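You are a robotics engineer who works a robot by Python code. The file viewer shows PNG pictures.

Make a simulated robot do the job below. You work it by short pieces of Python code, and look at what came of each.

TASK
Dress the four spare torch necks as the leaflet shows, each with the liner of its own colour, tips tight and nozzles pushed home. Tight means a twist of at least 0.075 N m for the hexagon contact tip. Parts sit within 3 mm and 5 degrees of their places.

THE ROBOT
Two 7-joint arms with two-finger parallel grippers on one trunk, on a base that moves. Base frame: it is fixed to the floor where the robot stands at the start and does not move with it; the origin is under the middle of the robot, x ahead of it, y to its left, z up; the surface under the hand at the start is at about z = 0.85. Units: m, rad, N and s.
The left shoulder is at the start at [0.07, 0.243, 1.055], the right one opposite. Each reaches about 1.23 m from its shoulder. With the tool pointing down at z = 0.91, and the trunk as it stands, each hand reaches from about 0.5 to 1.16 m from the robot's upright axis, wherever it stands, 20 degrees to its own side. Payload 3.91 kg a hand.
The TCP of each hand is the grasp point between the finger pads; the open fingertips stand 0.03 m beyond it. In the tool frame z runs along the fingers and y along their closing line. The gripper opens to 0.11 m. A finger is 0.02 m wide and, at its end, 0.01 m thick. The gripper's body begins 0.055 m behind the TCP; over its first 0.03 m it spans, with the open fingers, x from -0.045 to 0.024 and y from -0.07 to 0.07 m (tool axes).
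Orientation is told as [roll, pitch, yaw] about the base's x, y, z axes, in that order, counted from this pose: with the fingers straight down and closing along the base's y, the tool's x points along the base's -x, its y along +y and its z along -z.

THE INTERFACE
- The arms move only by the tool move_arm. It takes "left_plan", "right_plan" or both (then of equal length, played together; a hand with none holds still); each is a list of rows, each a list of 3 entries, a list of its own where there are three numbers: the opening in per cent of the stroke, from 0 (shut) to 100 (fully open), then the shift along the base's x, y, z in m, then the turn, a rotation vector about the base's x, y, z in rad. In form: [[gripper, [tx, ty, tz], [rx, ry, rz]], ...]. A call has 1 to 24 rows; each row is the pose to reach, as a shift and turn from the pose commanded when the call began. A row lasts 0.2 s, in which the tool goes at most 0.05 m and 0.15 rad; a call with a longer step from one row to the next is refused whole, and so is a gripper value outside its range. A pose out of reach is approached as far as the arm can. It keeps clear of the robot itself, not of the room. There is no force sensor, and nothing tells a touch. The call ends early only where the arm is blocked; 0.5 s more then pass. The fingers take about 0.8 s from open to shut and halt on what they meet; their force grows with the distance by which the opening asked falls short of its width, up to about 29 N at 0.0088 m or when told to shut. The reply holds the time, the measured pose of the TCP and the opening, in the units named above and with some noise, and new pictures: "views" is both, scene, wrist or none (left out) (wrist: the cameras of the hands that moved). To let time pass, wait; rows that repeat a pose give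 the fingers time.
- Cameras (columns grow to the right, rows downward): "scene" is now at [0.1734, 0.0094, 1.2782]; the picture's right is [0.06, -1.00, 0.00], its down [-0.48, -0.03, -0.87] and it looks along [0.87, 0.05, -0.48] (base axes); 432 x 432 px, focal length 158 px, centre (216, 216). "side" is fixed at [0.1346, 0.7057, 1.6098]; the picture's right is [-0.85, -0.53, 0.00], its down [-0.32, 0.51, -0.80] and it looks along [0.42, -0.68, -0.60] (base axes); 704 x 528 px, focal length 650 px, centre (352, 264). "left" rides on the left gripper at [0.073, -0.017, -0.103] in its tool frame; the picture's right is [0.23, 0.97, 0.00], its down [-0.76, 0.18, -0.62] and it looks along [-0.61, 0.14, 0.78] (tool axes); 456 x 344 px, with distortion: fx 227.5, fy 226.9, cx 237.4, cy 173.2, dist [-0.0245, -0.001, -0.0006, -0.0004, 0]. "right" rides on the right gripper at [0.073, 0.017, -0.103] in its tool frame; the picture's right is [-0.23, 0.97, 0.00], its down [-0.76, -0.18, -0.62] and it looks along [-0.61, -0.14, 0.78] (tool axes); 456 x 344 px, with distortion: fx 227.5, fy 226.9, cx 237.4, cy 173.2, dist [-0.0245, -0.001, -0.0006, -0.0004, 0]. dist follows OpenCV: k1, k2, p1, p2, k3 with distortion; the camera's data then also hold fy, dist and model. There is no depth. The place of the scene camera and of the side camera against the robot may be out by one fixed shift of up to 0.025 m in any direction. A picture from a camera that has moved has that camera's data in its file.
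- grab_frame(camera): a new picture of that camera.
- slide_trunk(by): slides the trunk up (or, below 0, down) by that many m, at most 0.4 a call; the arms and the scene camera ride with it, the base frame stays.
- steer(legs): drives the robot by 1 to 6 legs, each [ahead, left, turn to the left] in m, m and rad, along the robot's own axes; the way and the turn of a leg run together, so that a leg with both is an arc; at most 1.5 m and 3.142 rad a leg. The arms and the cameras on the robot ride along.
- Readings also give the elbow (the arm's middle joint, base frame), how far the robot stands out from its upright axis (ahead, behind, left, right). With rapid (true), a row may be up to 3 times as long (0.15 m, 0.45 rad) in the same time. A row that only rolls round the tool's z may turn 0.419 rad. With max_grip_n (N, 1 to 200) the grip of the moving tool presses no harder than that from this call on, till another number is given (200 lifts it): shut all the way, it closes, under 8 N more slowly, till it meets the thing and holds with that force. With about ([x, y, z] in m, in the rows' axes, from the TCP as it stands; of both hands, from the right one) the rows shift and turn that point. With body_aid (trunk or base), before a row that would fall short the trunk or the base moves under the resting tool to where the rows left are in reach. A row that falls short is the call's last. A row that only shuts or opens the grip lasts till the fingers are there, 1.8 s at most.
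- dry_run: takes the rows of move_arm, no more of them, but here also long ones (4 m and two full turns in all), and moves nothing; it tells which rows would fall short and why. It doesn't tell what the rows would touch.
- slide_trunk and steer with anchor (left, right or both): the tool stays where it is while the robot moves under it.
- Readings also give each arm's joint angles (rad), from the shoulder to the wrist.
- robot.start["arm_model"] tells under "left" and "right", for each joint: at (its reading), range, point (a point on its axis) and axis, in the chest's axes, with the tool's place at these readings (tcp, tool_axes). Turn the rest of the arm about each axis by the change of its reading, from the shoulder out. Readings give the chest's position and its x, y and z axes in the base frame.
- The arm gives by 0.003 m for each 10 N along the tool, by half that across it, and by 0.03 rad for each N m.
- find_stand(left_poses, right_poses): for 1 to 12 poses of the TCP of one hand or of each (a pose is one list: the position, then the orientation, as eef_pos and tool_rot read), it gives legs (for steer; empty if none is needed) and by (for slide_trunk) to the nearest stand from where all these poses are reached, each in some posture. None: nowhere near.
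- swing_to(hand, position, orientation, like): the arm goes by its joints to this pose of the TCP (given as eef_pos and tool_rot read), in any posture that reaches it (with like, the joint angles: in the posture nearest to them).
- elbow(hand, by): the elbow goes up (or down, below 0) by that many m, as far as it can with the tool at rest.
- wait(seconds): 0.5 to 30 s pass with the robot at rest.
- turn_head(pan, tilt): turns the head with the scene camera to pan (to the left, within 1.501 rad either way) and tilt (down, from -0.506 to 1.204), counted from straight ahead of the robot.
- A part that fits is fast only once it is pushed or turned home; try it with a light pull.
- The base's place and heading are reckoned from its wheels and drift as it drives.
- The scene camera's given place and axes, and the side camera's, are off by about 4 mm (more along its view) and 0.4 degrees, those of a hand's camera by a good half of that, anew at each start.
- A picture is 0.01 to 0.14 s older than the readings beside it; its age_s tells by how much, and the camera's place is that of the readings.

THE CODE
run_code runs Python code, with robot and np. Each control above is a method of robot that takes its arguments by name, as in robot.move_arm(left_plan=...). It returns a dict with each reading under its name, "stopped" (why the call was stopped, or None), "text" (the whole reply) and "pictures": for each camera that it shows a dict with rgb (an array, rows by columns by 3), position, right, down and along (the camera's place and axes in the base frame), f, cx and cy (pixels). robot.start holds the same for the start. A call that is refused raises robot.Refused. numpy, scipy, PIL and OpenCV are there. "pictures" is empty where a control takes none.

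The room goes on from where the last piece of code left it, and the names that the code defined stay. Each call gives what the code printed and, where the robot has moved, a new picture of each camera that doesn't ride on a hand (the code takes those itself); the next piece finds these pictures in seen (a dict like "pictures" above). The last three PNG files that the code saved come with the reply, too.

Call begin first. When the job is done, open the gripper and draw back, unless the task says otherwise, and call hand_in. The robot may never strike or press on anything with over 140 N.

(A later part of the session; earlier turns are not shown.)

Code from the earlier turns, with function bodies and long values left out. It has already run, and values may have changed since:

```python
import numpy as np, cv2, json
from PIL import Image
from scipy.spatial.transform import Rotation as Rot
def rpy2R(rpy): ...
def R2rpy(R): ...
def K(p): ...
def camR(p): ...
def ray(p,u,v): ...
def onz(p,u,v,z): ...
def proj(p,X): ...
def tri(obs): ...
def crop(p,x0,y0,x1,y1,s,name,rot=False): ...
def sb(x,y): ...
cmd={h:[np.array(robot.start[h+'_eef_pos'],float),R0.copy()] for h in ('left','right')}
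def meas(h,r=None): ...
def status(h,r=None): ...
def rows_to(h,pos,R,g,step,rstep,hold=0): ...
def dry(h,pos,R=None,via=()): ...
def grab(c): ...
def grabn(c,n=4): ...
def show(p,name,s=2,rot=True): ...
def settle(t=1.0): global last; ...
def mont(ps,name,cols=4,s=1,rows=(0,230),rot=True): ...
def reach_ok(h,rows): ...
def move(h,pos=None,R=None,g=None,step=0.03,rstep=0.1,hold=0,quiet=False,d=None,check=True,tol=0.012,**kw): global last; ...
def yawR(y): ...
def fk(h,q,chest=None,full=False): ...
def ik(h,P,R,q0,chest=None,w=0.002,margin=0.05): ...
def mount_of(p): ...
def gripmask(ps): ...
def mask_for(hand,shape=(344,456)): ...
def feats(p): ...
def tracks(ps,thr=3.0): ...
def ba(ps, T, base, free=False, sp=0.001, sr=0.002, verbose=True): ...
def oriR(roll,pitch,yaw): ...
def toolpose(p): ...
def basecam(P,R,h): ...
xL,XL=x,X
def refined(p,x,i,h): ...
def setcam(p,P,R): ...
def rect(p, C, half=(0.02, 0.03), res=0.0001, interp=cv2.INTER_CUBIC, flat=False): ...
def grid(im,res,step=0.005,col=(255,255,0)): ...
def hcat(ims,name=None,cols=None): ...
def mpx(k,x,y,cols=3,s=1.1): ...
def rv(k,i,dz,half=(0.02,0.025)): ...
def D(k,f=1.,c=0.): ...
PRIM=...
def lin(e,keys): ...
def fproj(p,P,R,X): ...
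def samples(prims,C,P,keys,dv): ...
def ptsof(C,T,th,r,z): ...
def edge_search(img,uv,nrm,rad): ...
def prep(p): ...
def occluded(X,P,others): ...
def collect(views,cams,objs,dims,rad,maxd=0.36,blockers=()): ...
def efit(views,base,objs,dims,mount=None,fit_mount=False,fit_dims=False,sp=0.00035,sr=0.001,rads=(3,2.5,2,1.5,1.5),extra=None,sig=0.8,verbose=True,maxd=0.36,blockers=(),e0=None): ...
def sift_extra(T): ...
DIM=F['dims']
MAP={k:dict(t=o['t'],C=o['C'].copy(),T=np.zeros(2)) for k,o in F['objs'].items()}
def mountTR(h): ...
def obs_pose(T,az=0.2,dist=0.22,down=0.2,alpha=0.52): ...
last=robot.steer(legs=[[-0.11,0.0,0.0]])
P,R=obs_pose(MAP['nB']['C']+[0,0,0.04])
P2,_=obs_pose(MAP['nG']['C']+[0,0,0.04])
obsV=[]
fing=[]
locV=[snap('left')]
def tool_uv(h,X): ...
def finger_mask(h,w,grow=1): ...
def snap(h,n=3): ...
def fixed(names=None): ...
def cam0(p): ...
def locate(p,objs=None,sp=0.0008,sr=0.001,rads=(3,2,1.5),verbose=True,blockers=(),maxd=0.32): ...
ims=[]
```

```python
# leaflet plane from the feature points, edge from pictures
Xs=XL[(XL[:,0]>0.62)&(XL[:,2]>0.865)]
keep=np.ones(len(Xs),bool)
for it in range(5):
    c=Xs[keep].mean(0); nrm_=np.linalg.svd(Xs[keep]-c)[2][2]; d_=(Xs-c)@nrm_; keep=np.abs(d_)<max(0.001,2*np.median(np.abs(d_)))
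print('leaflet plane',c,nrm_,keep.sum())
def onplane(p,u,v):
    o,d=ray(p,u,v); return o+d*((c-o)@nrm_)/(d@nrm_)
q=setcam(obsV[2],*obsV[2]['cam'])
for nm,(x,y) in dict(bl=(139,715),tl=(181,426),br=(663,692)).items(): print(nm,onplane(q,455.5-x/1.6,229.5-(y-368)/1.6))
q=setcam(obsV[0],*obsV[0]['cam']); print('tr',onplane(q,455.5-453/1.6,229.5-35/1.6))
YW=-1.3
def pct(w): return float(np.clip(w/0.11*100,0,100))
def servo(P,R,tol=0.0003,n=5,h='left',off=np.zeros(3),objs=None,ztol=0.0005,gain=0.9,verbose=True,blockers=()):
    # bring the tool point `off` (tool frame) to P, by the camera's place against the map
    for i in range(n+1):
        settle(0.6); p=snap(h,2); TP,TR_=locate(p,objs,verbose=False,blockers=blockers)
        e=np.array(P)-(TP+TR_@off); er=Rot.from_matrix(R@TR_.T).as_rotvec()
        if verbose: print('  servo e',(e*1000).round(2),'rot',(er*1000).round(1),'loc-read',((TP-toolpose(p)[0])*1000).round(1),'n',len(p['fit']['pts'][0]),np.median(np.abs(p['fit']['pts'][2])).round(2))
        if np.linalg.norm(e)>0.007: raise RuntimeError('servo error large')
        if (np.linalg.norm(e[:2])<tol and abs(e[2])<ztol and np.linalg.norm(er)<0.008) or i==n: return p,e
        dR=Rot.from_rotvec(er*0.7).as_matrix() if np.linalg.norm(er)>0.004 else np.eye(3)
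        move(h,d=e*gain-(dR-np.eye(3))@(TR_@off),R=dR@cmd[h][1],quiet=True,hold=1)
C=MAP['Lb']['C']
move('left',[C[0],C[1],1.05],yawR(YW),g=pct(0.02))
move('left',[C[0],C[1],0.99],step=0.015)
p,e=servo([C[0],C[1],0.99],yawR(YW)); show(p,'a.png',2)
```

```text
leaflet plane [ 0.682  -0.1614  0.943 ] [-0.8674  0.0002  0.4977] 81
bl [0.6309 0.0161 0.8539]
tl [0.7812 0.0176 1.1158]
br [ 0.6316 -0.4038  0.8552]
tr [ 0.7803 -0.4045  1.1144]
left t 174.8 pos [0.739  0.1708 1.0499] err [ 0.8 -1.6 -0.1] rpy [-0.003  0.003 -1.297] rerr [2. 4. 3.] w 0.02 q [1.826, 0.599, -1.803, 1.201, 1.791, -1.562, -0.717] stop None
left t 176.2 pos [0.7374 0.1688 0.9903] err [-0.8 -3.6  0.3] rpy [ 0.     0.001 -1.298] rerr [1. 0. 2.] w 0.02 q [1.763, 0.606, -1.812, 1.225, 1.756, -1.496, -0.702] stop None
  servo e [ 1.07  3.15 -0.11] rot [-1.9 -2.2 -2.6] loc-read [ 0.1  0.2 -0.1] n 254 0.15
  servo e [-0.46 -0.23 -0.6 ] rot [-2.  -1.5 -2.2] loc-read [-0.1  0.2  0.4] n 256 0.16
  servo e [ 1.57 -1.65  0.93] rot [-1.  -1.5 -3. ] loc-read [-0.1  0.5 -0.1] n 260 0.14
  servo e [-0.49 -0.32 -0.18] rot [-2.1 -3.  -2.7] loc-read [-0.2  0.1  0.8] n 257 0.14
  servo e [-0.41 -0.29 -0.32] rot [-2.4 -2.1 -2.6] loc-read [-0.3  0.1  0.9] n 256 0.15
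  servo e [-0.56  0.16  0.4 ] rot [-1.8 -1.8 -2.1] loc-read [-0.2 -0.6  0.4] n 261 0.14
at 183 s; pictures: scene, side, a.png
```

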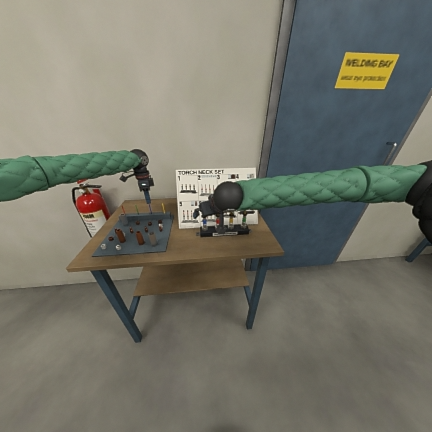

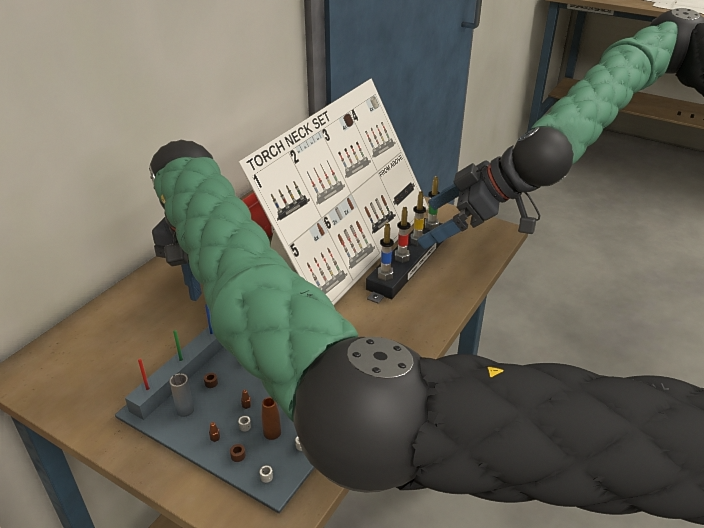

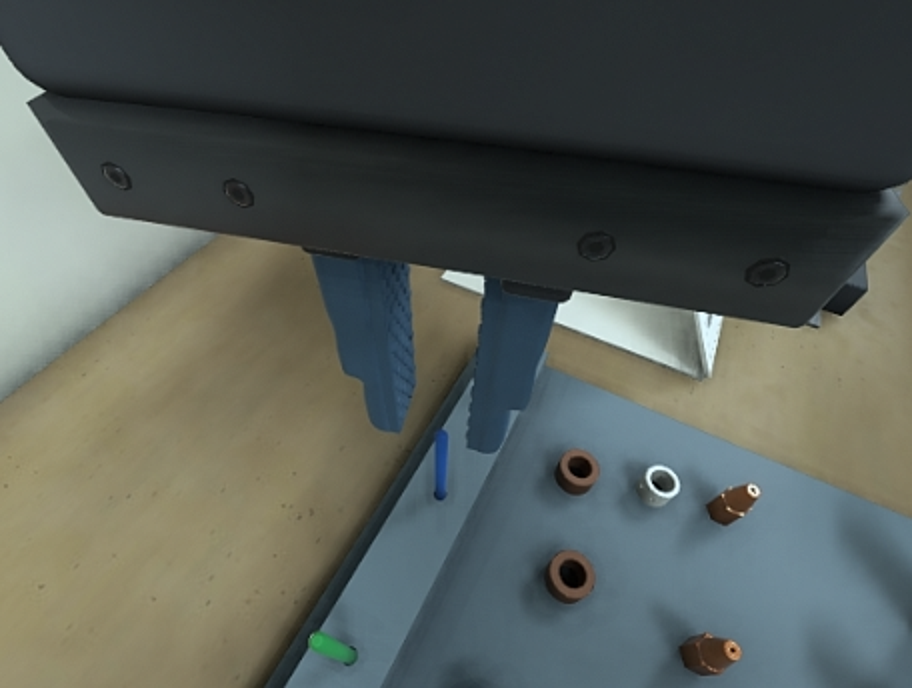

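```python
move('left',d=[0,0,0.006],quiet=True); settle(1.0)
def probe():
    settle(0.6); p=snap('left',1); TP,TR_=locate(p,verbose=False); return TP,TR_
P0,_=probe(); c0=cmd['left'][0].copy(); q0=np.array(last['left_joint angles'])
for ax in range(3):
    for s in [1]*4+[-1]*5:
        d=np.zeros(3); d[ax]=s*0.0004; move('left',d=d,quiet=True,hold=1); TP,TR_=probe()
        print(((cmd['left'][0]-c0)*1000).round(1),((TP-P0)*1000).round(2),((np.array(last['left_joint angles'])-q0)*1000).round(0),last['chest position'],last['time'])
```

```text
[0.4 0.  0. ] [-0.   -0.01  0.01] [0. 0. 0. 0. 0. 0. 0.] [-0.225, -0.1017, 1.1372] 186.6
[0.8 0.  0. ] [-0.01  0.01  0.04] [0. 0. 0. 0. 0. 0. 0.] [-0.225, -0.1017, 1.1372] 187.7
[1.2 0.  0. ] [1.23 0.4  0.24] [ 0. -2.  0. -5.  0.  0. -1.] [-0.2251, -0.1017, 1.1372] 188.8
[1.6 0.  0. ] [1.53 0.93 0.26] [ 0. -2.  0. -6.  0. -2. -3.] [-0.225, -0.1017, 1.1372] 189.9
[1.2 0.  0. ] [1.53 0.9  0.28] [ 0. -2.  0. -6.  0. -2. -3.] [-0.225, -0.1017, 1.1372] 191.0
[0.8 0.  0. ] [0.78 1.49 0.41] [ 0.  0.  2. -3.  0. -2. -3.] [-0.225, -0.1017, 1.1372] 192.1
[0.4 0.  0. ] [0.14 1.13 0.6 ] [ 0.  1.  2. -1.  0. -2. -1.] [-0.225, -0.1017, 1.1372] 193.2
[0. 0. 0.] [-0.83  0.81  0.87] [ 0.  1.  2.  2. -2. -2.  2.] [-0.225, -0.1017, 1.1372] 194.3
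[-0.4  0.   0. ] [-0.75  0.78  0.67] [ 0.  1.  2.  2. -2. -2.  2.] [-0.2251, -0.1017, 1.1372] 195.4
[-0.4  0.4  0. ] [-0.56  1.29 -0.12] [-7.  3.  0.  4. -5.  7. -8.] [-0.2254, -0.1014, 1.1442] 196.7
[-0.4  0.8  0. ] [-1.36  0.88 -0.1 ] [-7.  5.  0.  7. -5.  7. -7.] [-0.2254, -0.1014, 1.1442] 197.8
[-0.4  1.2  0. ] [-1.05  1.41  0.12] [-7.  5.  2.  6. -5.  7. -7.] [-0.2254, -0.1014, 1.1442] 198.9
[-0.4  1.6  0. ] [-0.64  2.94  0.92] [ -7.   5.   2.   4.  -5.   5. -10.] [-0.2254, -0.1014, 1.1442] 200.0
[-0.4  1.2  0. ] [-0.53  1.35  1.31] [-7.  3.  4.  4. -5.  3. -8.] [-0.2254, -0.1014, 1.1442] 201.1
[-0.4  0.8  0. ] [-0.33  0.69  0.65] [-7.  1.  4.  2. -5.  3. -7.] [-0.2254, -0.1014, 1.1442] 202.5
[-0.4  0.4  0. ] [-0.98  1.24  0.15] [-9.  5.  4.  6. -7.  5. -7.] [-0.2254, -0.1014, 1.1442] 203.6
[-0.4  0.   0. ] [-0.81  0.78 -0.7 ] [-9.  3.  4.  6. -7.  5. -7.] [-0.2254, -0.1014, 1.1442] 204.7
[-0.4 -0.4  0. ] [-0.81  0.78 -0.8 ] [-9.  3.  4.  6. -7.  5. -7.] [-0.2254, -0.1014, 1.1442] 205.8
[-0.4 -0.4  0.4] [-1.47 -0.15 -0.43] [-9.  3.  4.  7. -7.  5. -3.] [-0.2254, -0.1014, 1.1442] 207.1
[-0.4 -0.4  0.8] [-1.24  0.36  0.76] [-9.  3.  5.  6. -7.  3. -5.] [-0.2254, -0.1014, 1.1442] 208.2
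[-0.4 -0.4  1.2] [-0.99 -0.08  1.89] [-7.  3.  5.  6. -7.  2. -5.] [-0.2254, -0.1014, 1.1442] 209.3
[-0.4 -0.4  1.6] [-1.01 -0.1   1.85] [-7.  3.  5.  6. -7.  2. -5.] [-0.2254, -0.1014, 1.1442] 210.4
[-0.4 -0.4  1.2] [-0.93 -0.64  1.01] [-9.  1.  5.  6. -7.  3. -5.] [-0.2254, -0.1014, 1.1442] 211.5
[-0.4 -0.4  0.8] [-0.93 -0.64  0.96] [-9.  1.  5.  6. -7.  3. -5.] [-0.2254, -0.1014, 1.1442] 212.6
[-0.4 -0.4  0.4] [-0.92 -0.65  0.95] [-9.  1.  5.  6. -7.  3. -5.] [-0.2254, -0.1014, 1.1442] 213.7
[-0.4 -0.4  0. ] [-0.93 -0.65  0.95] [-9.  1.  5.  6. -7.  3. -5.] [-0.2254, -0.1014, 1.1442] 214.8
[-0.4 -0.4 -0.4] [-1.38 -0.73  0.1 ] [-9.  3.  7.  7. -7.  3. -3.] [-0.2254, -0.1014, 1.1442] 216.2
at 216 s; pictures: scene, side
```

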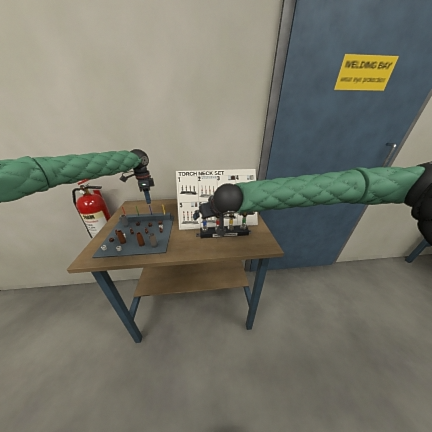

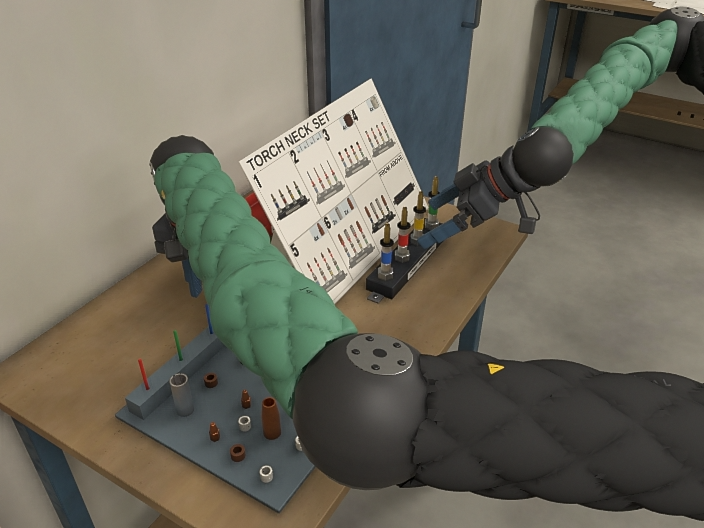

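```python
def servo(P,R,tol=0.0004,n=8,h='left',off=np.zeros(3),objs=None,ztol=0.0008,verbose=True,blockers=(),rtol=0.008,axis=None):
    # bring the tool point `off` (tool frame) to P, by the camera's place against the map; joints move in steps, so retry
    log=[]
    for i in range(n+1):
        settle(0.6); p=snap(h,2); TP,TR_=locate(p,objs,verbose=False,blockers=blockers)
        e=np.array(P)-(TP+TR_@off); er=Rot.from_matrix(R@TR_.T).as_rotvec()
        log.append((e*1000).round(1).tolist())
        if np.linalg.norm(e)>0.007: print(log); raise RuntimeError('servo error large')
        if (np.linalg.norm(e[:2])<tol and abs(e[2])<ztol and np.linalg.norm(er)<rtol) or i==n:
            if verbose: print('  servo',log,'rot',(er*1000).round(1),'loc-read',((TP-toolpose(p)[0])*1000).round(1),'n',len(p['fit']['pts'][0]),np.median(np.abs(p['fit']['pts'][2])).round(2))
            return p,e
        gain=0.9 if np.linalg.norm(e)>0.0015 else 0.55
        dR=Rot.from_rotvec(er*0.7).as_matrix() if np.linalg.norm(er)>0.005 else np.eye(3)
        move(h,d=e*gain-(dR-np.eye(3))@(TR_@off),R=dR@cmd[h][1],quiet=True,hold=1)
def rel(P,h='left',**kw):
    # move by the difference between P and the last aim in the map frame
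    d=np.array(P)-aim[h]; aim[h]=np.array(P,float); return move(h,d=d,**kw)
aim={'left':np.array([C[0],C[1],0.996])}
rel([C[0],C[1],0.962],step=0.01,quiet=True)
p,e=servo([C[0],C[1],0.962],yawR(YW),tol=0.0005); pa=p
move('left',g=0,hold=4,max_grip_n=10); settle(0.6); pb=snap('left'); locate(pb); print(last['left_gripper_width'])
def zoomL(p,box=(200,70,300,190),s=5): return np.array(Image.fromarray(p['rgb']).crop(box).resize(((box[2]-box[0])*s,(box[3]-box[1])*s),Image.BICUBIC))[::-1,::-1]
move('left',d=[0,0,0.01],step=0.004); settle(0.6); pc=snap('left')
hcat([zoomL(x) for x in (pa,pb,pc)],'a.png')
```

```text
servo [[-0.4, 2.3, 0.6], [0.2, -0.5, -0.4], [0.2, -0.5, -0.3], [-0.3, -0.5, 0.6], [-0.3, -0.5, 0.5], [-0.5, 0.2, 0.5], [0.8, -0.1, 0.9], [0.8, 0.4, -0.5], [0.6, -0.1, -0.5]] rot [ 0.3 -1.8 -2. ] loc-read [-0.4  0.1  0.2] n 296 0.15
left t 229.3 pos [0.7384 0.1718 0.9625] err [-0.7 -2.  -0.1] rpy [ 0.001 -0.004 -1.298] rerr [1. 2. 1.] w 0.004 q [1.719, 0.613, -1.803, 1.227, 1.73, -1.463, -0.703] stop None
left loc [0.7377 0.1718 0.9633] rpy [-0.0001 -0.004  -1.2984] vs read [-0.06 -0.03  0.45] [-0.1  0.2 -0.2] n 274 med 0.16
0.004
left t 230.8 pos [0.7386 0.1741 0.9721] err [-0.5  0.3 -0.5] rpy [-0.002 -0.009 -1.299] rerr [-5.  4. -0.] w 0.0038 q [1.724, 0.614, -1.796, 1.223, 1.733, -1.473, -0.707] stop None
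at 231 s; pictures: scene, side, a.png
```

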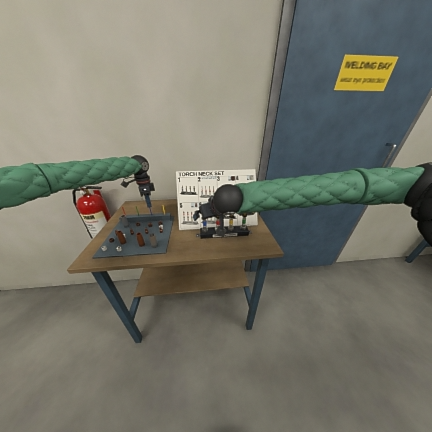

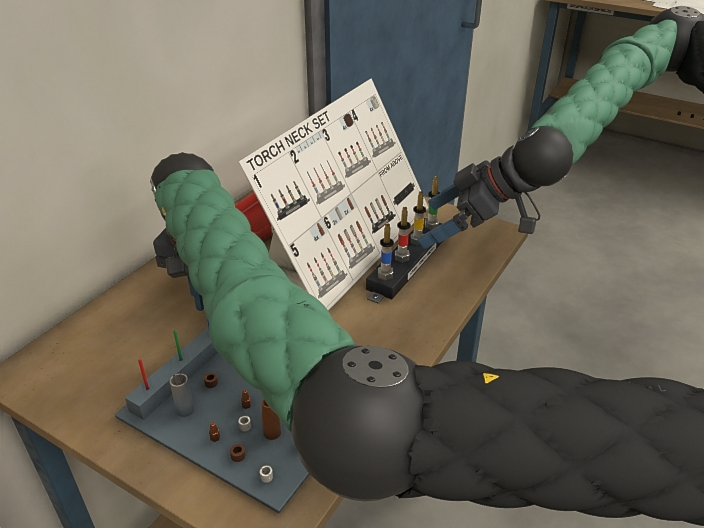

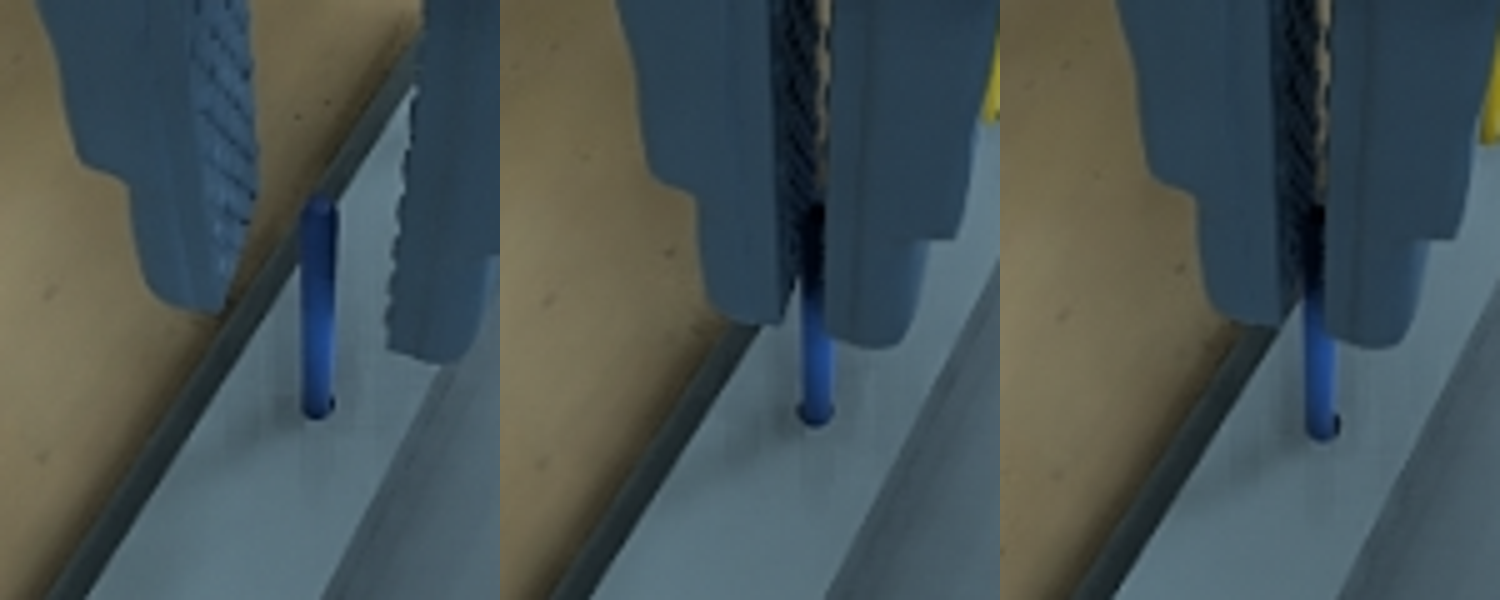

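```python
move('left',d=[0,-0.002,0.006],step=0.004,quiet=True)
move('left',d=[0,0,0.03],step=0.005)
move('left',[C[0],C[1],1.125],step=0.025,quiet=True)
move('left',[0.579,0.12,1.125],quiet=True)
N=MAP['nB']['C']; ZT=N[2]+0.0355
del MAP['Lb']
move('left',[N[0],N[1],1.115]); settle(1.0)
pl=snap('left'); pr=snap('right'); locate(pl); locate(pr)
def zoomAt(p,X,half=(50,60),s=5):
    q=setcam(p,*p['cam']) if 'cam' in p else setcam(p,*cam0(p)); u,v=proj(q,X)[0]; u=int(round(u)); v=int(round(v))
    return zoomL(p,(u-half[0],v-half[1],u+half[0],v+half[1]),s)
hcat([zoomAt(pl,[N[0],N[1],1.01],(50,70),6),zoomAt(pr,[N[0],N[1],1.01],(50,70),6)],'a.png')
```

```text
left t 233.8 pos [0.7374 0.1705 1.009 ] err [-1.7 -1.3  0.4] rpy [ 0.    -0.004 -1.298] rerr [1. 3. 1.] w 0.004 q [1.768, 0.609, -1.796, 1.22, 1.758, -1.511, -0.707] stop None
left t 239.1 pos [ 0.5785 -0.1221  1.1138] err [-0.5 -5.1 -1.2] rpy [ 0.001 -0.004 -1.3  ] rerr [ 1.  2. -1.] w 0.004 q [1.895, 0.401, -1.714, 1.553, 1.861, -1.555, -0.166] stop None
left loc [ 0.5788 -0.1227  1.1128] rpy [ 0.0001 -0.0028 -1.298 ] vs read [-0.48  0.58 -0.22] [ 0.2  0.2 -0. ] n 93 med 0.15
right loc [ 0.4918 -0.1409  1.0253] rpy [-0.0014 -0.847   0.3166] vs read [0.28 0.1  0.07] [ 0.  -0.1  0.2] n 372 med 0.25
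at 240 s; pictures: scene, side, a.png
```

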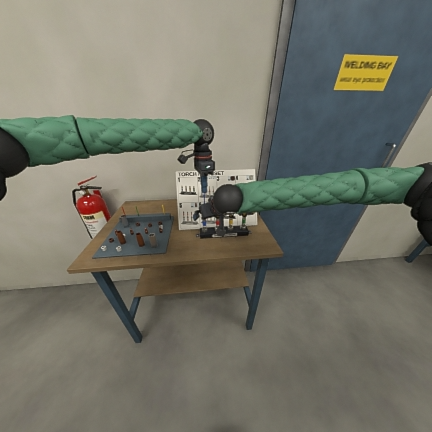

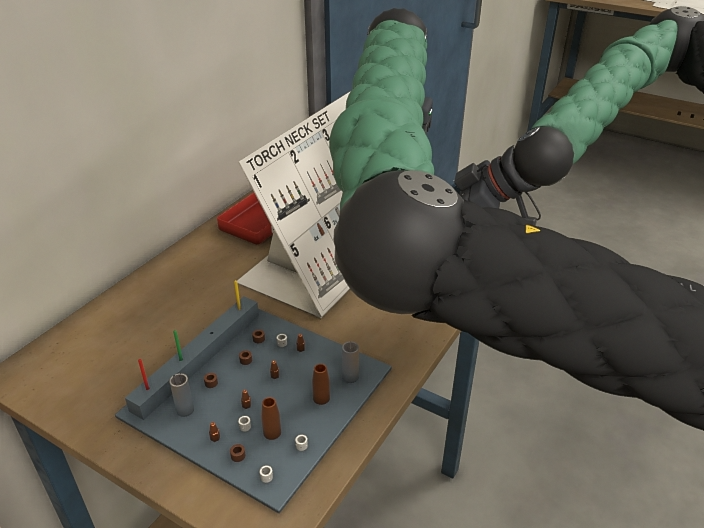

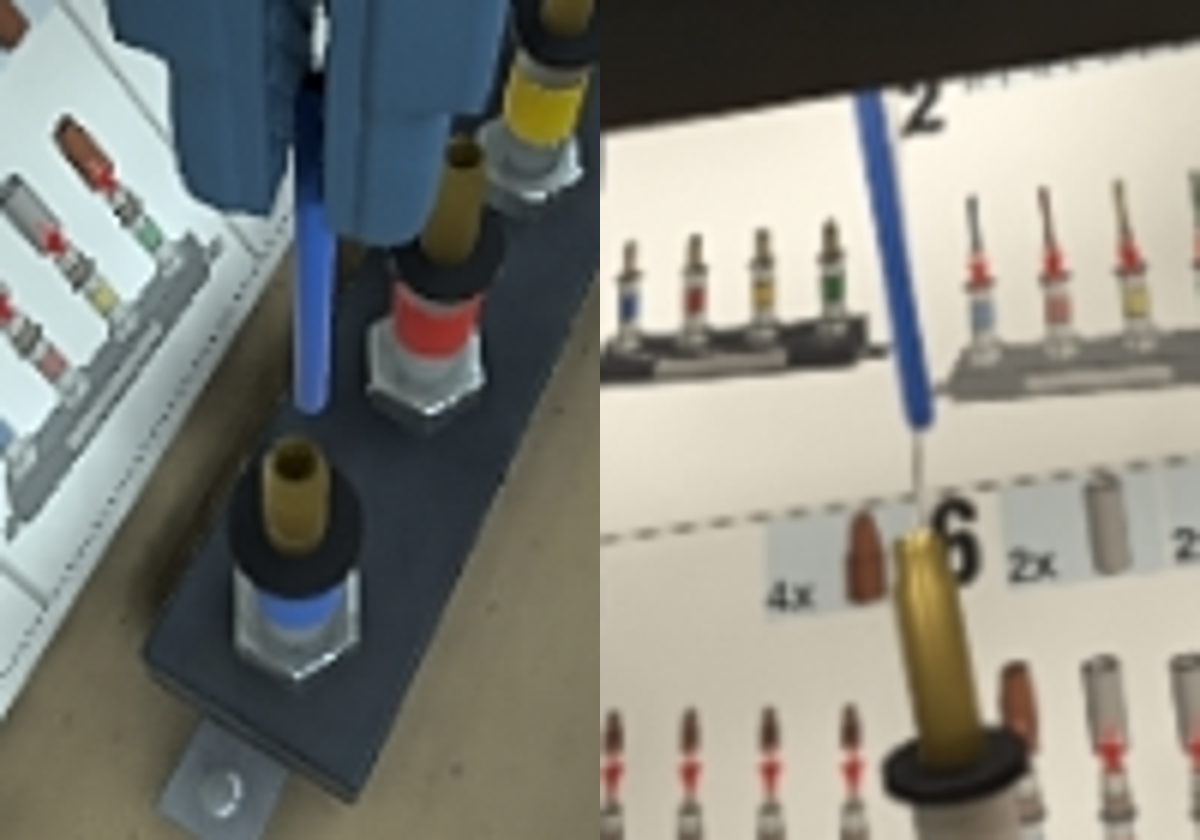

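```python
NECKS=('nB','nR','nY','nG')
HELD={'L':[('s',D('L_r'),2,D('L_r'),62),('c',2.0,0,'near')]}
def two(n=2):
    settle(0.6); return snap('left',n),snap('right',n)
def overlay(p,cam,objs,box,s=6,pts=None):
    im=np.array(Image.fromarray(p['rgb']).crop(box).resize(((box[2]-box[0])*s,(box[3]-box[1])*s),Image.BICUBIC))
    keys=list(DIM); dv=np.r_[[DIM[k] for k in keys],1]
    for o in objs:
        S=samples(o.get('prims') or PRIM[o['t']],o['C'],cam[0],keys,dv)
        if not S: continue
        th,r,z=[np.array(a) for a in list(zip(*S))[:3]]
        uv=(fproj(p,cam[0],cam[1],ptsof(o['C'],o['T'],th,r@dv,z@dv))[0]-box[:2]+0.5)*s-0.5
        for u,v in uv: cv2.circle(im,(int(round(u)),int(round(v))),1,(255,0,255) if o.get('held') else (0,255,0),-1)
    return im[::-1,::-1]
def boxAt(cam,X,half):
    u,v=fproj(None,cam[0],cam[1],np.array([X],float))[0][0]; u=int(round(u)); v=int(round(v)); return (u-half[0],v-half[1],u+half[0],v+half[1])
def fit_held(pl,pr,t,off,tilt=np.zeros(2),sd=(0.002,0.002,0.002,0.02,0.02),rads=(4,3,2,1.5,1.5),bound=(2.5,0,88),axis_tool=None):
    # off: the part's bottom centre in the tool frame
    ob=fixed([k for k in MAP if MAP[k]['C'][1]<0])
    TP,TR_=toolpose(pl); blk=[(TP+TR_@off,bound)]
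    TP,TR_=locate(pl,ob,verbose=False,blockers=blk)
    # the left fingers hide things from the right camera
    blk2=blk+[(TP+TR_@[0,s*(pl['w']/2+0.005),0.03],(11,0,90)) for s in(-1,1)]
    locate(pr,ob,verbose=False,blockers=blk2)
    if axis_tool is not None: a=TR_@axis_tool; tilt=a[:2]/a[2]
    ob['H']=dict(t=t,C=TP+TR_@off,T=np.array(tilt,float),sd=list(sd),prims=HELD[t],bound=bound,held=True)
    f=efit([pl,pr],[cam0(pl),cam0(pr)],ob,DIM,sp=0.0008,sr=0.001,rads=rads,verbose=False,maxd=0.34,e0=np.r_[pl['fit']['E'][0],pr['fit']['E'][0]])
    P,R=f['cams'][0]; tt,Q=mountTR('left'); TR_=R@Q.T; TP=P-TR_@tt; H=f['objs']['H']
    f['tool']=(TP,TR_); f['off']=TR_.T@(H['C']-TP); a=np.r_[H['T'],1]; f['axis']=TR_.T@(a/np.linalg.norm(a)); f['H']=H; f['views']=(pl,pr)
    return f
def report(f,N):
    H=f['H']; print('  part-neck mm',((H['C']-[N[0],N[1],ZT])*1000).round(2),'tilt',(H['T']*1000).round(0),'sd',(H['err']*1000).round(2),'off',(f['off']*1000).round(2),'n',H['n'],round(H['med'],2))
def pic(f,X,name='a.png',half=(40,55),s=6):
    hcat([overlay(p,c,[o for o in f['objs'].values()],boxAt(c,X,half),s) for p,c in zip(f['views'],f['cams'])],name)
f=fit_held(pl,pr,'L',np.array([0,0,0.105]),sd=(0.003,0.003,0.004,0.03,0.03),rads=(5,4,3,2,1.5,1.5)); report(f,N); pic(f,[N[0],N[1],1.005])
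```

```text
part-neck mm [-0.31 -4.07 18.12] tilt [ 1. -9.] sd [0.36 0.23 0.46 9.47 8.56] off [  1.95   0.32 104.51] n 86 0.14
at 240 s; pictures: a.png
```

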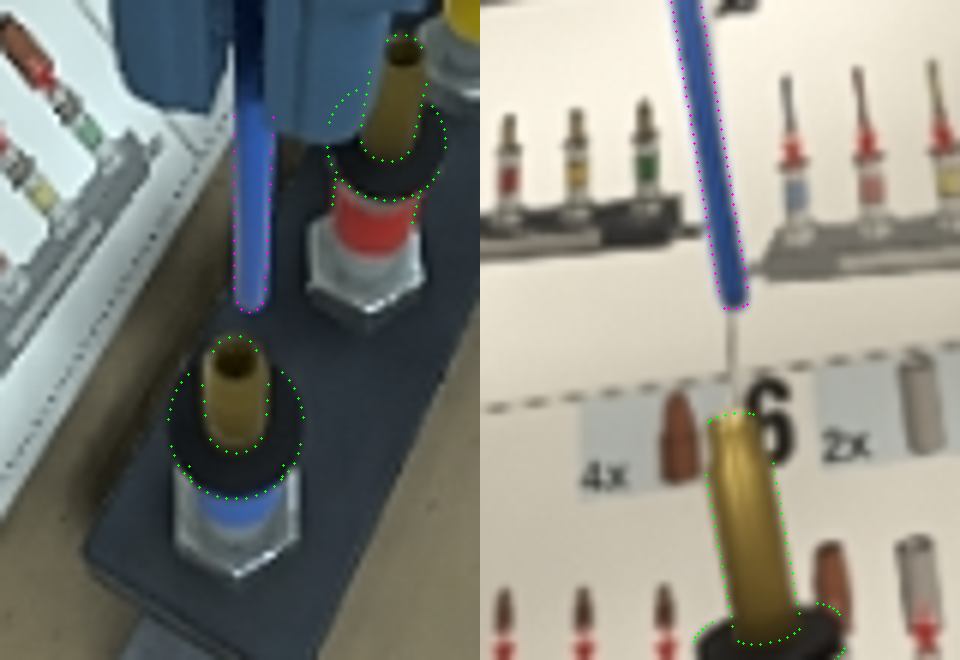

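```python
BND={'L':(2.5,0,88)}
def servo_held(f,t,target,tol=0.00035,ztol=0.001,n=8,sd=(0.001,0.001,0.001,0.01,0.01),first=True):
    log=[]
    for i in range(n+1):
        e=np.array(target)-f['H']['C']; log.append((e*1000).round(1).tolist())
        if (np.linalg.norm(e[:2])<tol and abs(e[2])<ztol) or i==n: break
        if i>0 and np.linalg.norm(e)>0.006: print(log); raise RuntimeError('held servo error large')
        g=1.0 if np.linalg.norm(e)>0.004 else (0.85 if np.linalg.norm(e)>0.0015 else 0.6)
        move('left',d=e*g,step=0.006,quiet=True,hold=1)
        f=fit_held(*two(),t,f['off'],axis_tool=f['axis'],sd=sd,bound=BND[t],rads=(3,2,1.5,1.5))
    print('  held servo',log); return f
f=servo_held(f,'L',[N[0],N[1],ZT+0.005],tol=0.001,ztol=0.002)
f=servo_held(f,'L',[N[0],N[1],ZT+0.002]); report(f,N); pic(f,[N[0],N[1],1.0])
```

```text
held servo [[0.3, 4.1, -13.1], [0.5, -3.3, -1.0], [0.3, -1.3, -1.0], [0.0, -0.3, -0.4]]
  held servo [[0.0, -0.3, -3.4], [1.3, -0.7, -0.3], [-0.0, 0.3, -0.1]]
  part-neck mm [ 0.05 -0.31  2.12] tilt [-0. -9.] sd [0.33 0.21 1.   7.34 5.06] off [  1.92   0.39 104.39] n 96 0.11
at 247 s; pictures: scene, side, a.png
```

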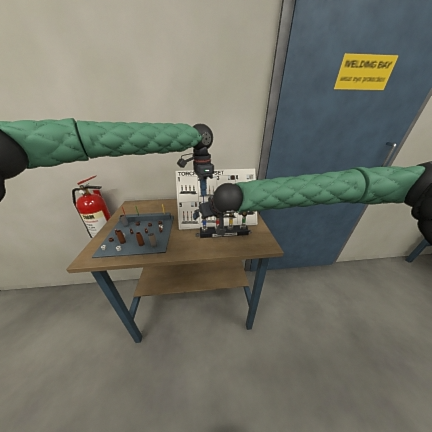

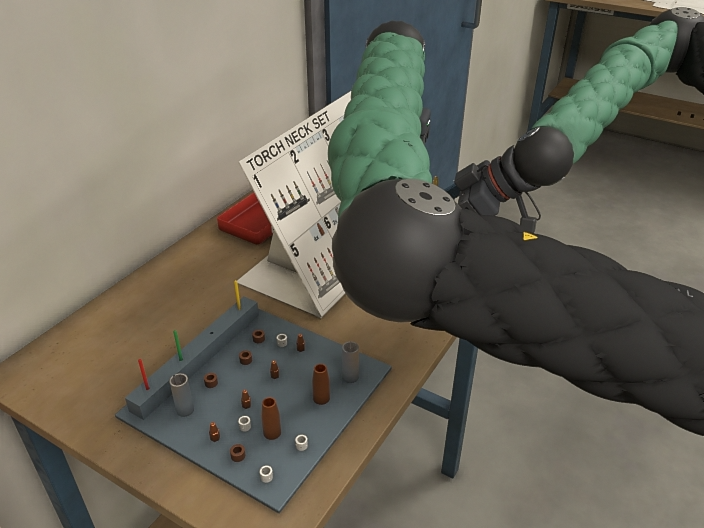

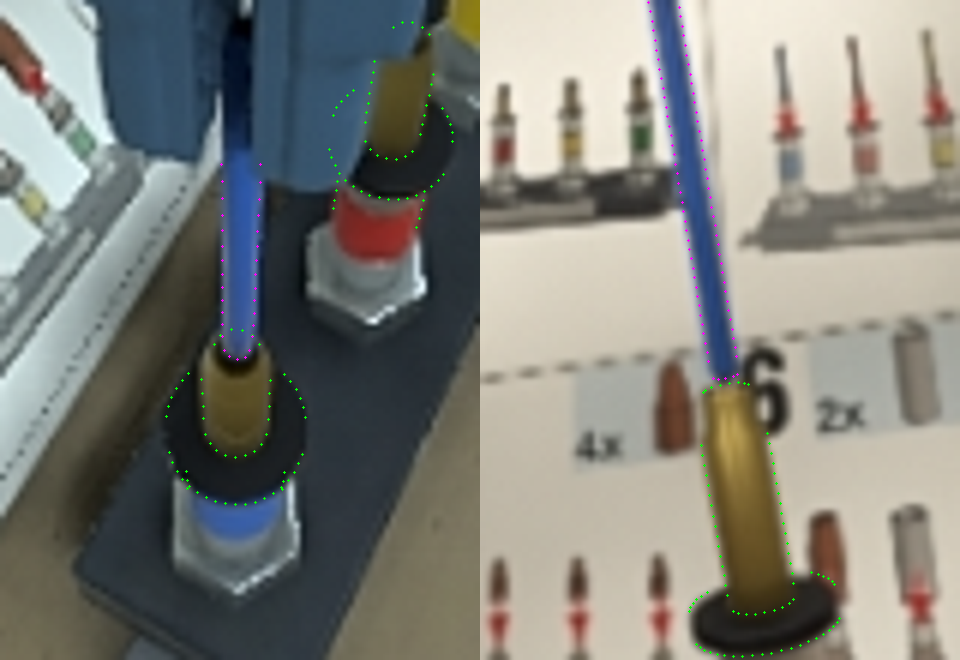

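```python
def neck_objs(): return fixed([k for k in MAP if MAP[k]['C'][1]<0])
def look(off,bound,N,verbose=True):
    pl,pr=two(); TP,TR_=toolpose(pl); blk=[(TP+TR_@off,bound)]
    TP,TR_=locate(pl,neck_objs(),verbose=False,blockers=blk)
    locate(pr,neck_objs(),verbose=False,blockers=blk+[(TP+TR_@[0,s*(pl['w']/2+0.005),0.03],(11,0,90)) for s in(-1,1)])
    e=TP+TR_@off-[N[0],N[1],ZT]
    if verbose: print('  part-neck',(e*1000).round(2),'rpy',R2rpy(TR_).round(3),'w',pl['w'],'read-cmd',((toolpose(pl)[0]-cmd['left'][0])*1000).round(1),'loc-read',((TP-toolpose(pl)[0])*1000).round(1),'n',len(pl['fit']['pts'][0]))
    return pl,pr,e
def pair(pl,pr,X,half=(35,55),s=5): return [zoomL(pl,(249-half[0],120-half[1],249+half[0],120+half[1]),s),zoomAt(pr,X,half,s)]
off=f['off'].copy(); ims=pair(*f['views'],[N[0],N[1],1.0])
move('left',d=[0,0.0001,-0.007],step=0.0015,quiet=True,hold=1)
pl,pr,e=look(off,BND['L'],N); ims+=pair(pl,pr,[N[0],N[1],1.0]); hcat(ims,'a.png')
```

```text
part-neck [ 1.3  -0.19 -4.36] rpy [-0.001 -0.002 -1.298] w 0.004 read-cmd [-0.5 -1.6  0.3] loc-read [-0.2  0.4 -0.1] n 93
at 249 s; pictures: scene, side, a.png
```

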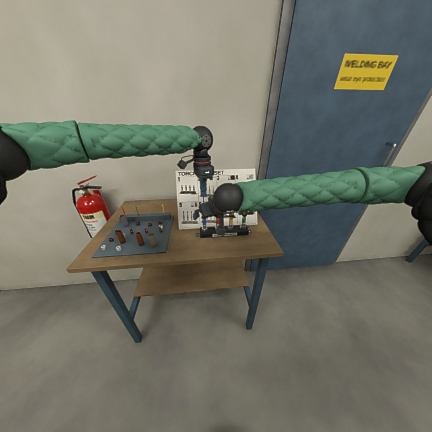

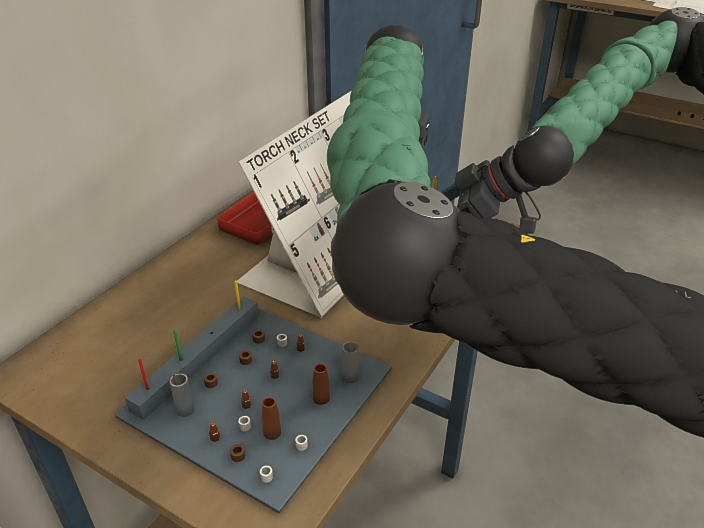

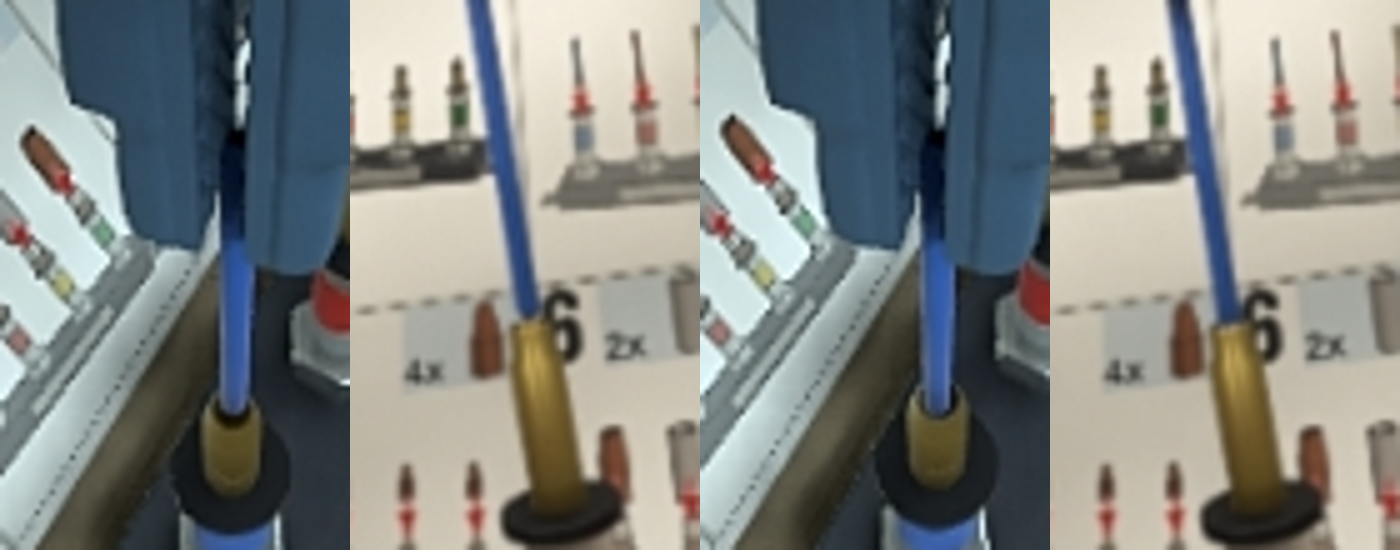

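```python
def feed(off,axis,N,depths,bound,step=0.003,gain=0.7,verbose=True):
    out=[]
    pl,pr,e=look(off,bound,N,False)
    for dp in depths:
        TP,TR_=pl['loc']; dnow=max(0,-e[2]); m=TP+TR_@(off+axis*0.5*(dp+dnow)/2)
        lat=(N-m)[:2]; lat=np.clip(lat*gain,-0.0015,0.0015)
        move('left',d=[lat[0],lat[1],-dp-e[2]],step=step,quiet=True,hold=1)
        pl,pr,e=look(off,bound,N,verbose); out.append((pl,pr,e))
    return out
o=feed(off,f['axis'],N,[0.012,0.022,0.034,0.046,0.058,0.070],BND['L'])
ims=[]
for pl,pr,e in o[1::2]: ims+=pair(pl,pr,[N[0],N[1],1.0],s=4)
hcat(ims,'a.png')
```

```text
part-neck [  1.06   0.2  -12.19] rpy [ 0.    -0.003 -1.298] w 0.004 read-cmd [-0.4 -1.8  0.4] loc-read [ 0.3  0.8 -0.3] n 89
  part-neck [ -0.55   0.06 -21.59] rpy [ 0.002 -0.002 -1.298] w 0.004 read-cmd [-1.2 -0.6  0.5] loc-read [ 0.1 -0.6  0. ] n 84
  part-neck [ -0.55   0.8  -33.87] rpy [ 0.002 -0.005 -1.297] w 0.004 read-cmd [-1.8 -0.2  0.8] loc-read [ 0.3 -0.  -0.1] n 74
  part-neck [  0.05  -0.72 -45.03] rpy [ 0.002  0.001 -1.298] w 0.004 read-cmd [-1.8 -2.   1.8] loc-read [ 0.6  0.2 -0.2] n 76
  part-neck [  0.11   0.09 -60.44] rpy [-0.    -0.001 -1.299] w 0.004 read-cmd [-1.1 -1.4 -0.8] loc-read [ 0.2 -0.1 -0. ] n 76
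  part-neck [ -0.39   0.62 -68.97] rpy [ 0.004 -0.004 -1.298] w 0.004 read-cmd [-1.9  0.  -0.1] loc-read [ 0.1 -1.   0.3] n 64
at 261 s; pictures: scene, side, a.png
```

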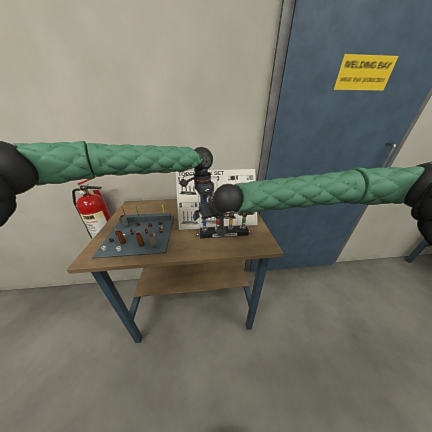

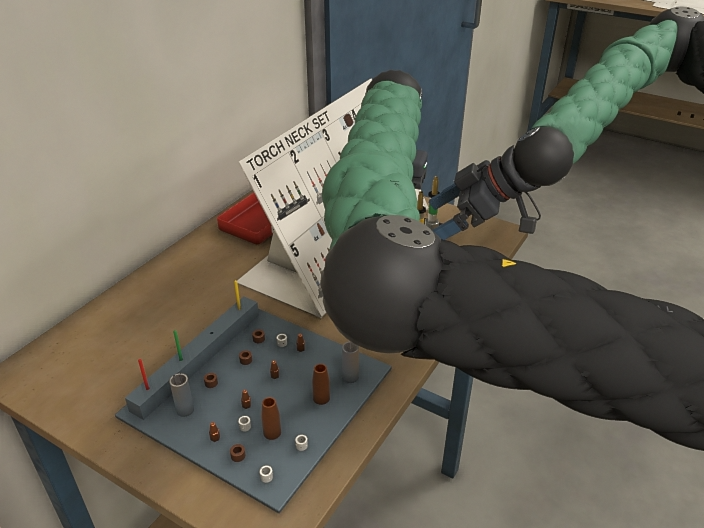

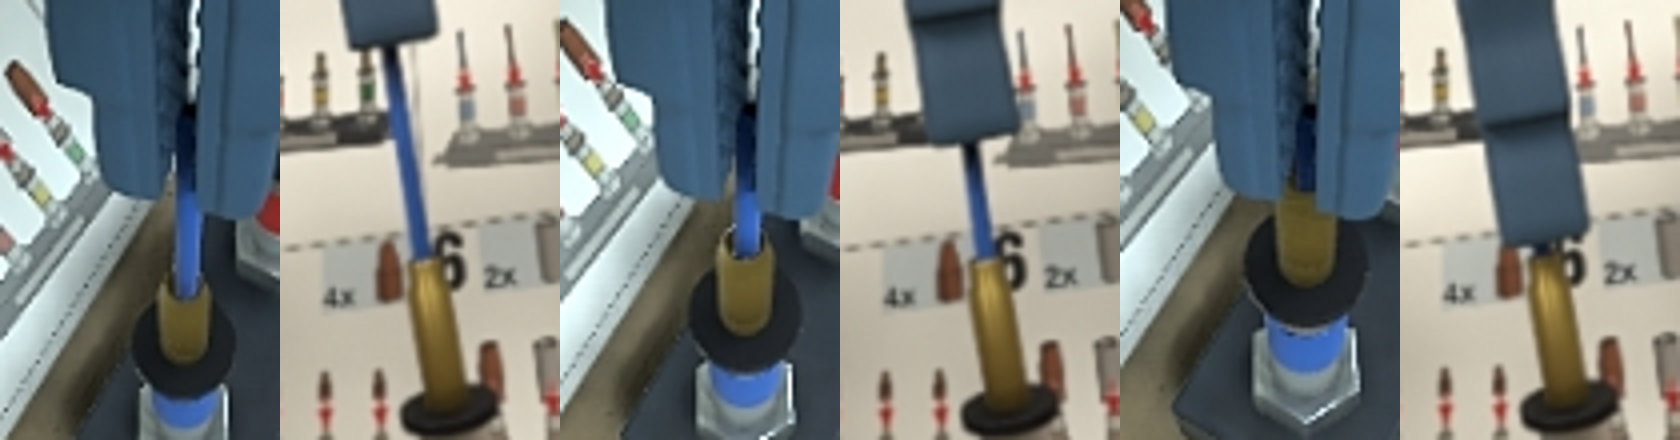

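```python
move('left',g=pct(0.02),hold=3,quiet=True)
move('left',d=[0,0,0.02],step=0.008,quiet=True)
pl,pr,e=look(np.array([0,0,0.03]),(1,0,1),N)
hcat([zoomAt(pl,[N[0],N[1],0.985],(30,40),10),zoomAt(pr,[N[0],N[1],0.985],(30,40),10)],'a.png')
```

```text
part-neck [-0.18 -0.27 23.9 ] rpy [ 0.002 -0.002 -1.299] w 0.0199 read-cmd [-1.  -0.2 -1.3] loc-read [-0.3  0.  -0. ] n 78
at 264 s; pictures: scene, side, a.png
```

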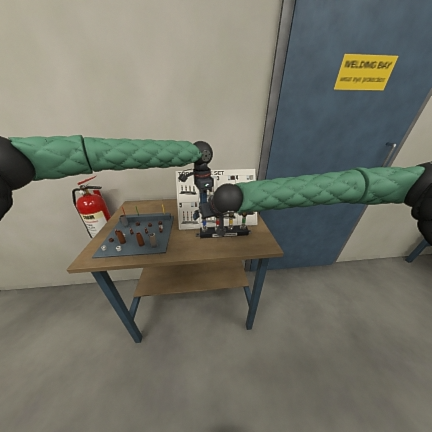

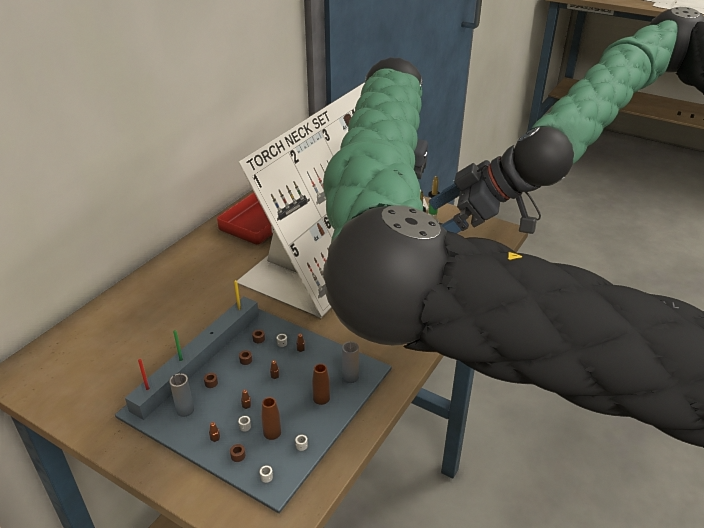

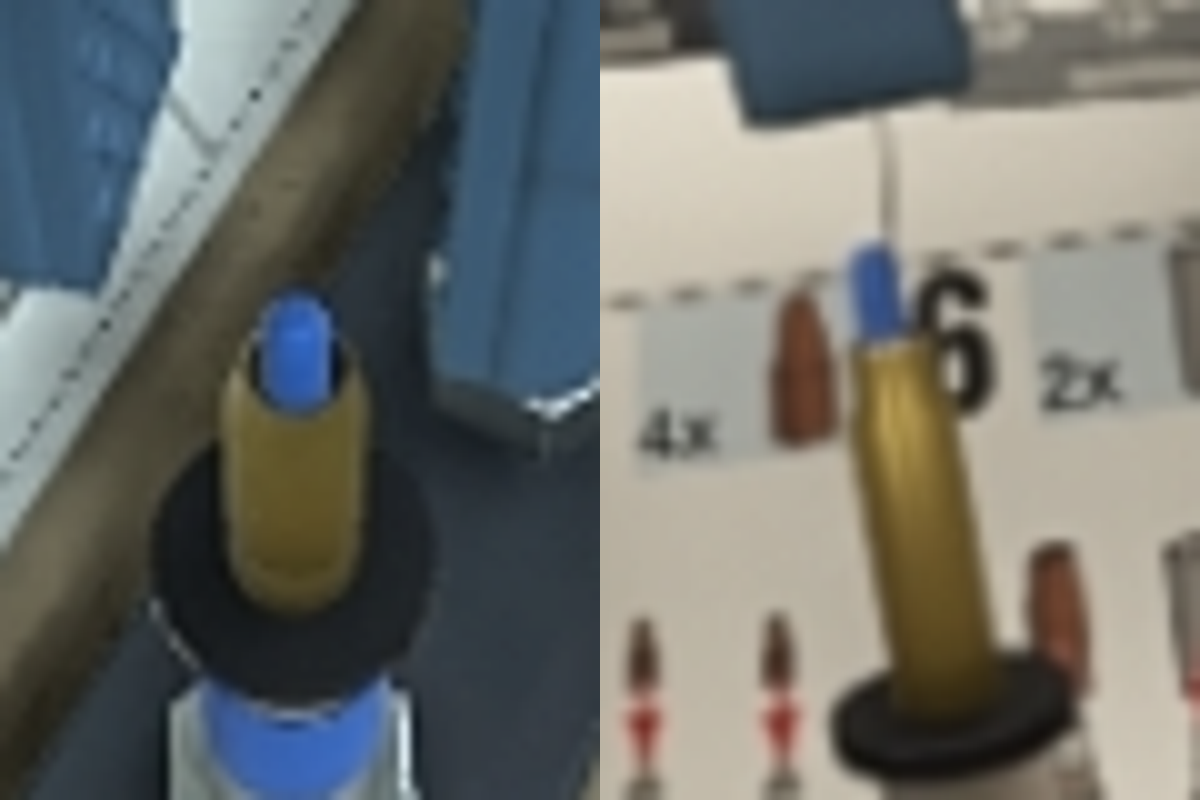

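```python
def stub_top(pl,pr,N,z0=0.010):
    ob=neck_objs(); ob['S']=dict(t='L',C=np.array([N[0],N[1],ZT+z0]),T=np.zeros(2),sd=[0.0007,0.0007,0.003,0,0],prims=[('s',D('L_r'),-6,D('L_r'),-1),('c',2.0,0,'far')],ghost=True)
    for k in ob:
        if k!='S': ob[k]['ghost']=True
    f=efit([pl,pr],[pl['cam'],pr['cam']],ob,DIM,sp=0.0003,sr=0.0005,rads=(3,2,1.5),verbose=False); S=f['objs']['S']
    return (S['C']-[N[0],N[1],ZT])*1000,S['err'][:3]*1000
def prof(p,N,z0=-0.045,z1=0.045,hw=0.015,res=0.0001):
    q=setcam(p,*p['cam']); im=rect(q,[N[0],N[1],ZT+(z0+z1)/2],(hw,(z1-z0)/2),res)[0]; return grid(im,res)
print(stub_top(pl,pr,N)); ims=[prof(pr,N,-0.02,0.02)]
move('left',g=0,hold=3,quiet=True)
ydir=yawR(YW)[:,1]
move('left',d=np.r_[(ydir*0.004)[:2],-0.010],step=0.004,quiet=True,hold=1)
pl,pr,e=look(np.array([0,0,0.03]),(1,0,1),N); ims.append(prof(pr,N,-0.02,0.02))
for k in range(2):
    move('left',d=[0,0,-0.003],step=0.001,quiet=True,hold=1)
    pl,pr,e=look(np.array([0,0,0.03]),(1,0,1),N); ims.append(prof(pr,N,-0.02,0.02))
move('left',d=[0,0,0.015],step=0.005,quiet=True,g=0)
move('left',g=pct(0.02),hold=2,quiet=True)
pl,pr,e=look(np.array([0,0,0.03]),(1,0,1),N); ims.append(prof(pr,N,-0.02,0.02)); print(stub_top(pl,pr,N))
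hcat(ims,'a.png')
```

```text
(array([-0.2108,  0.2569,  8.7259]), array([0.295 , 0.2667, 0.4548]))
  part-neck [ 3.44 -0.07 15.12] rpy [ 0.001  0.002 -1.298] w 0.0001 read-cmd [-1.5 -1.4 -0. ] loc-read [ 0.   0.2 -0.1] n 93
  part-neck [ 4.18 -0.66 12.41] rpy [ 0.001  0.002 -1.297] w 0.0001 read-cmd [-0.4 -1.7  0.5] loc-read [-0.4 -0.  -0.3] n 95
  part-neck [ 4.19 -0.55  9.17] rpy [ 0.     0.003 -1.299] w 0.0001 read-cmd [-0.5 -1.7 -0.1] loc-read [-0.2  0.  -0. ] n 95
  part-neck [ 4.45 -0.76 24.22] rpy [-0.002  0.003 -1.298] w 0.0201 read-cmd [-0.3 -2.1  0.1] loc-read [-0.1  0.2 -0.2] n 76
(array([-0.0601,  0.2177,  8.7805]), array([0.3414, 0.2682, 0.4713]))
at 273 s; pictures: scene, side, a.png
```

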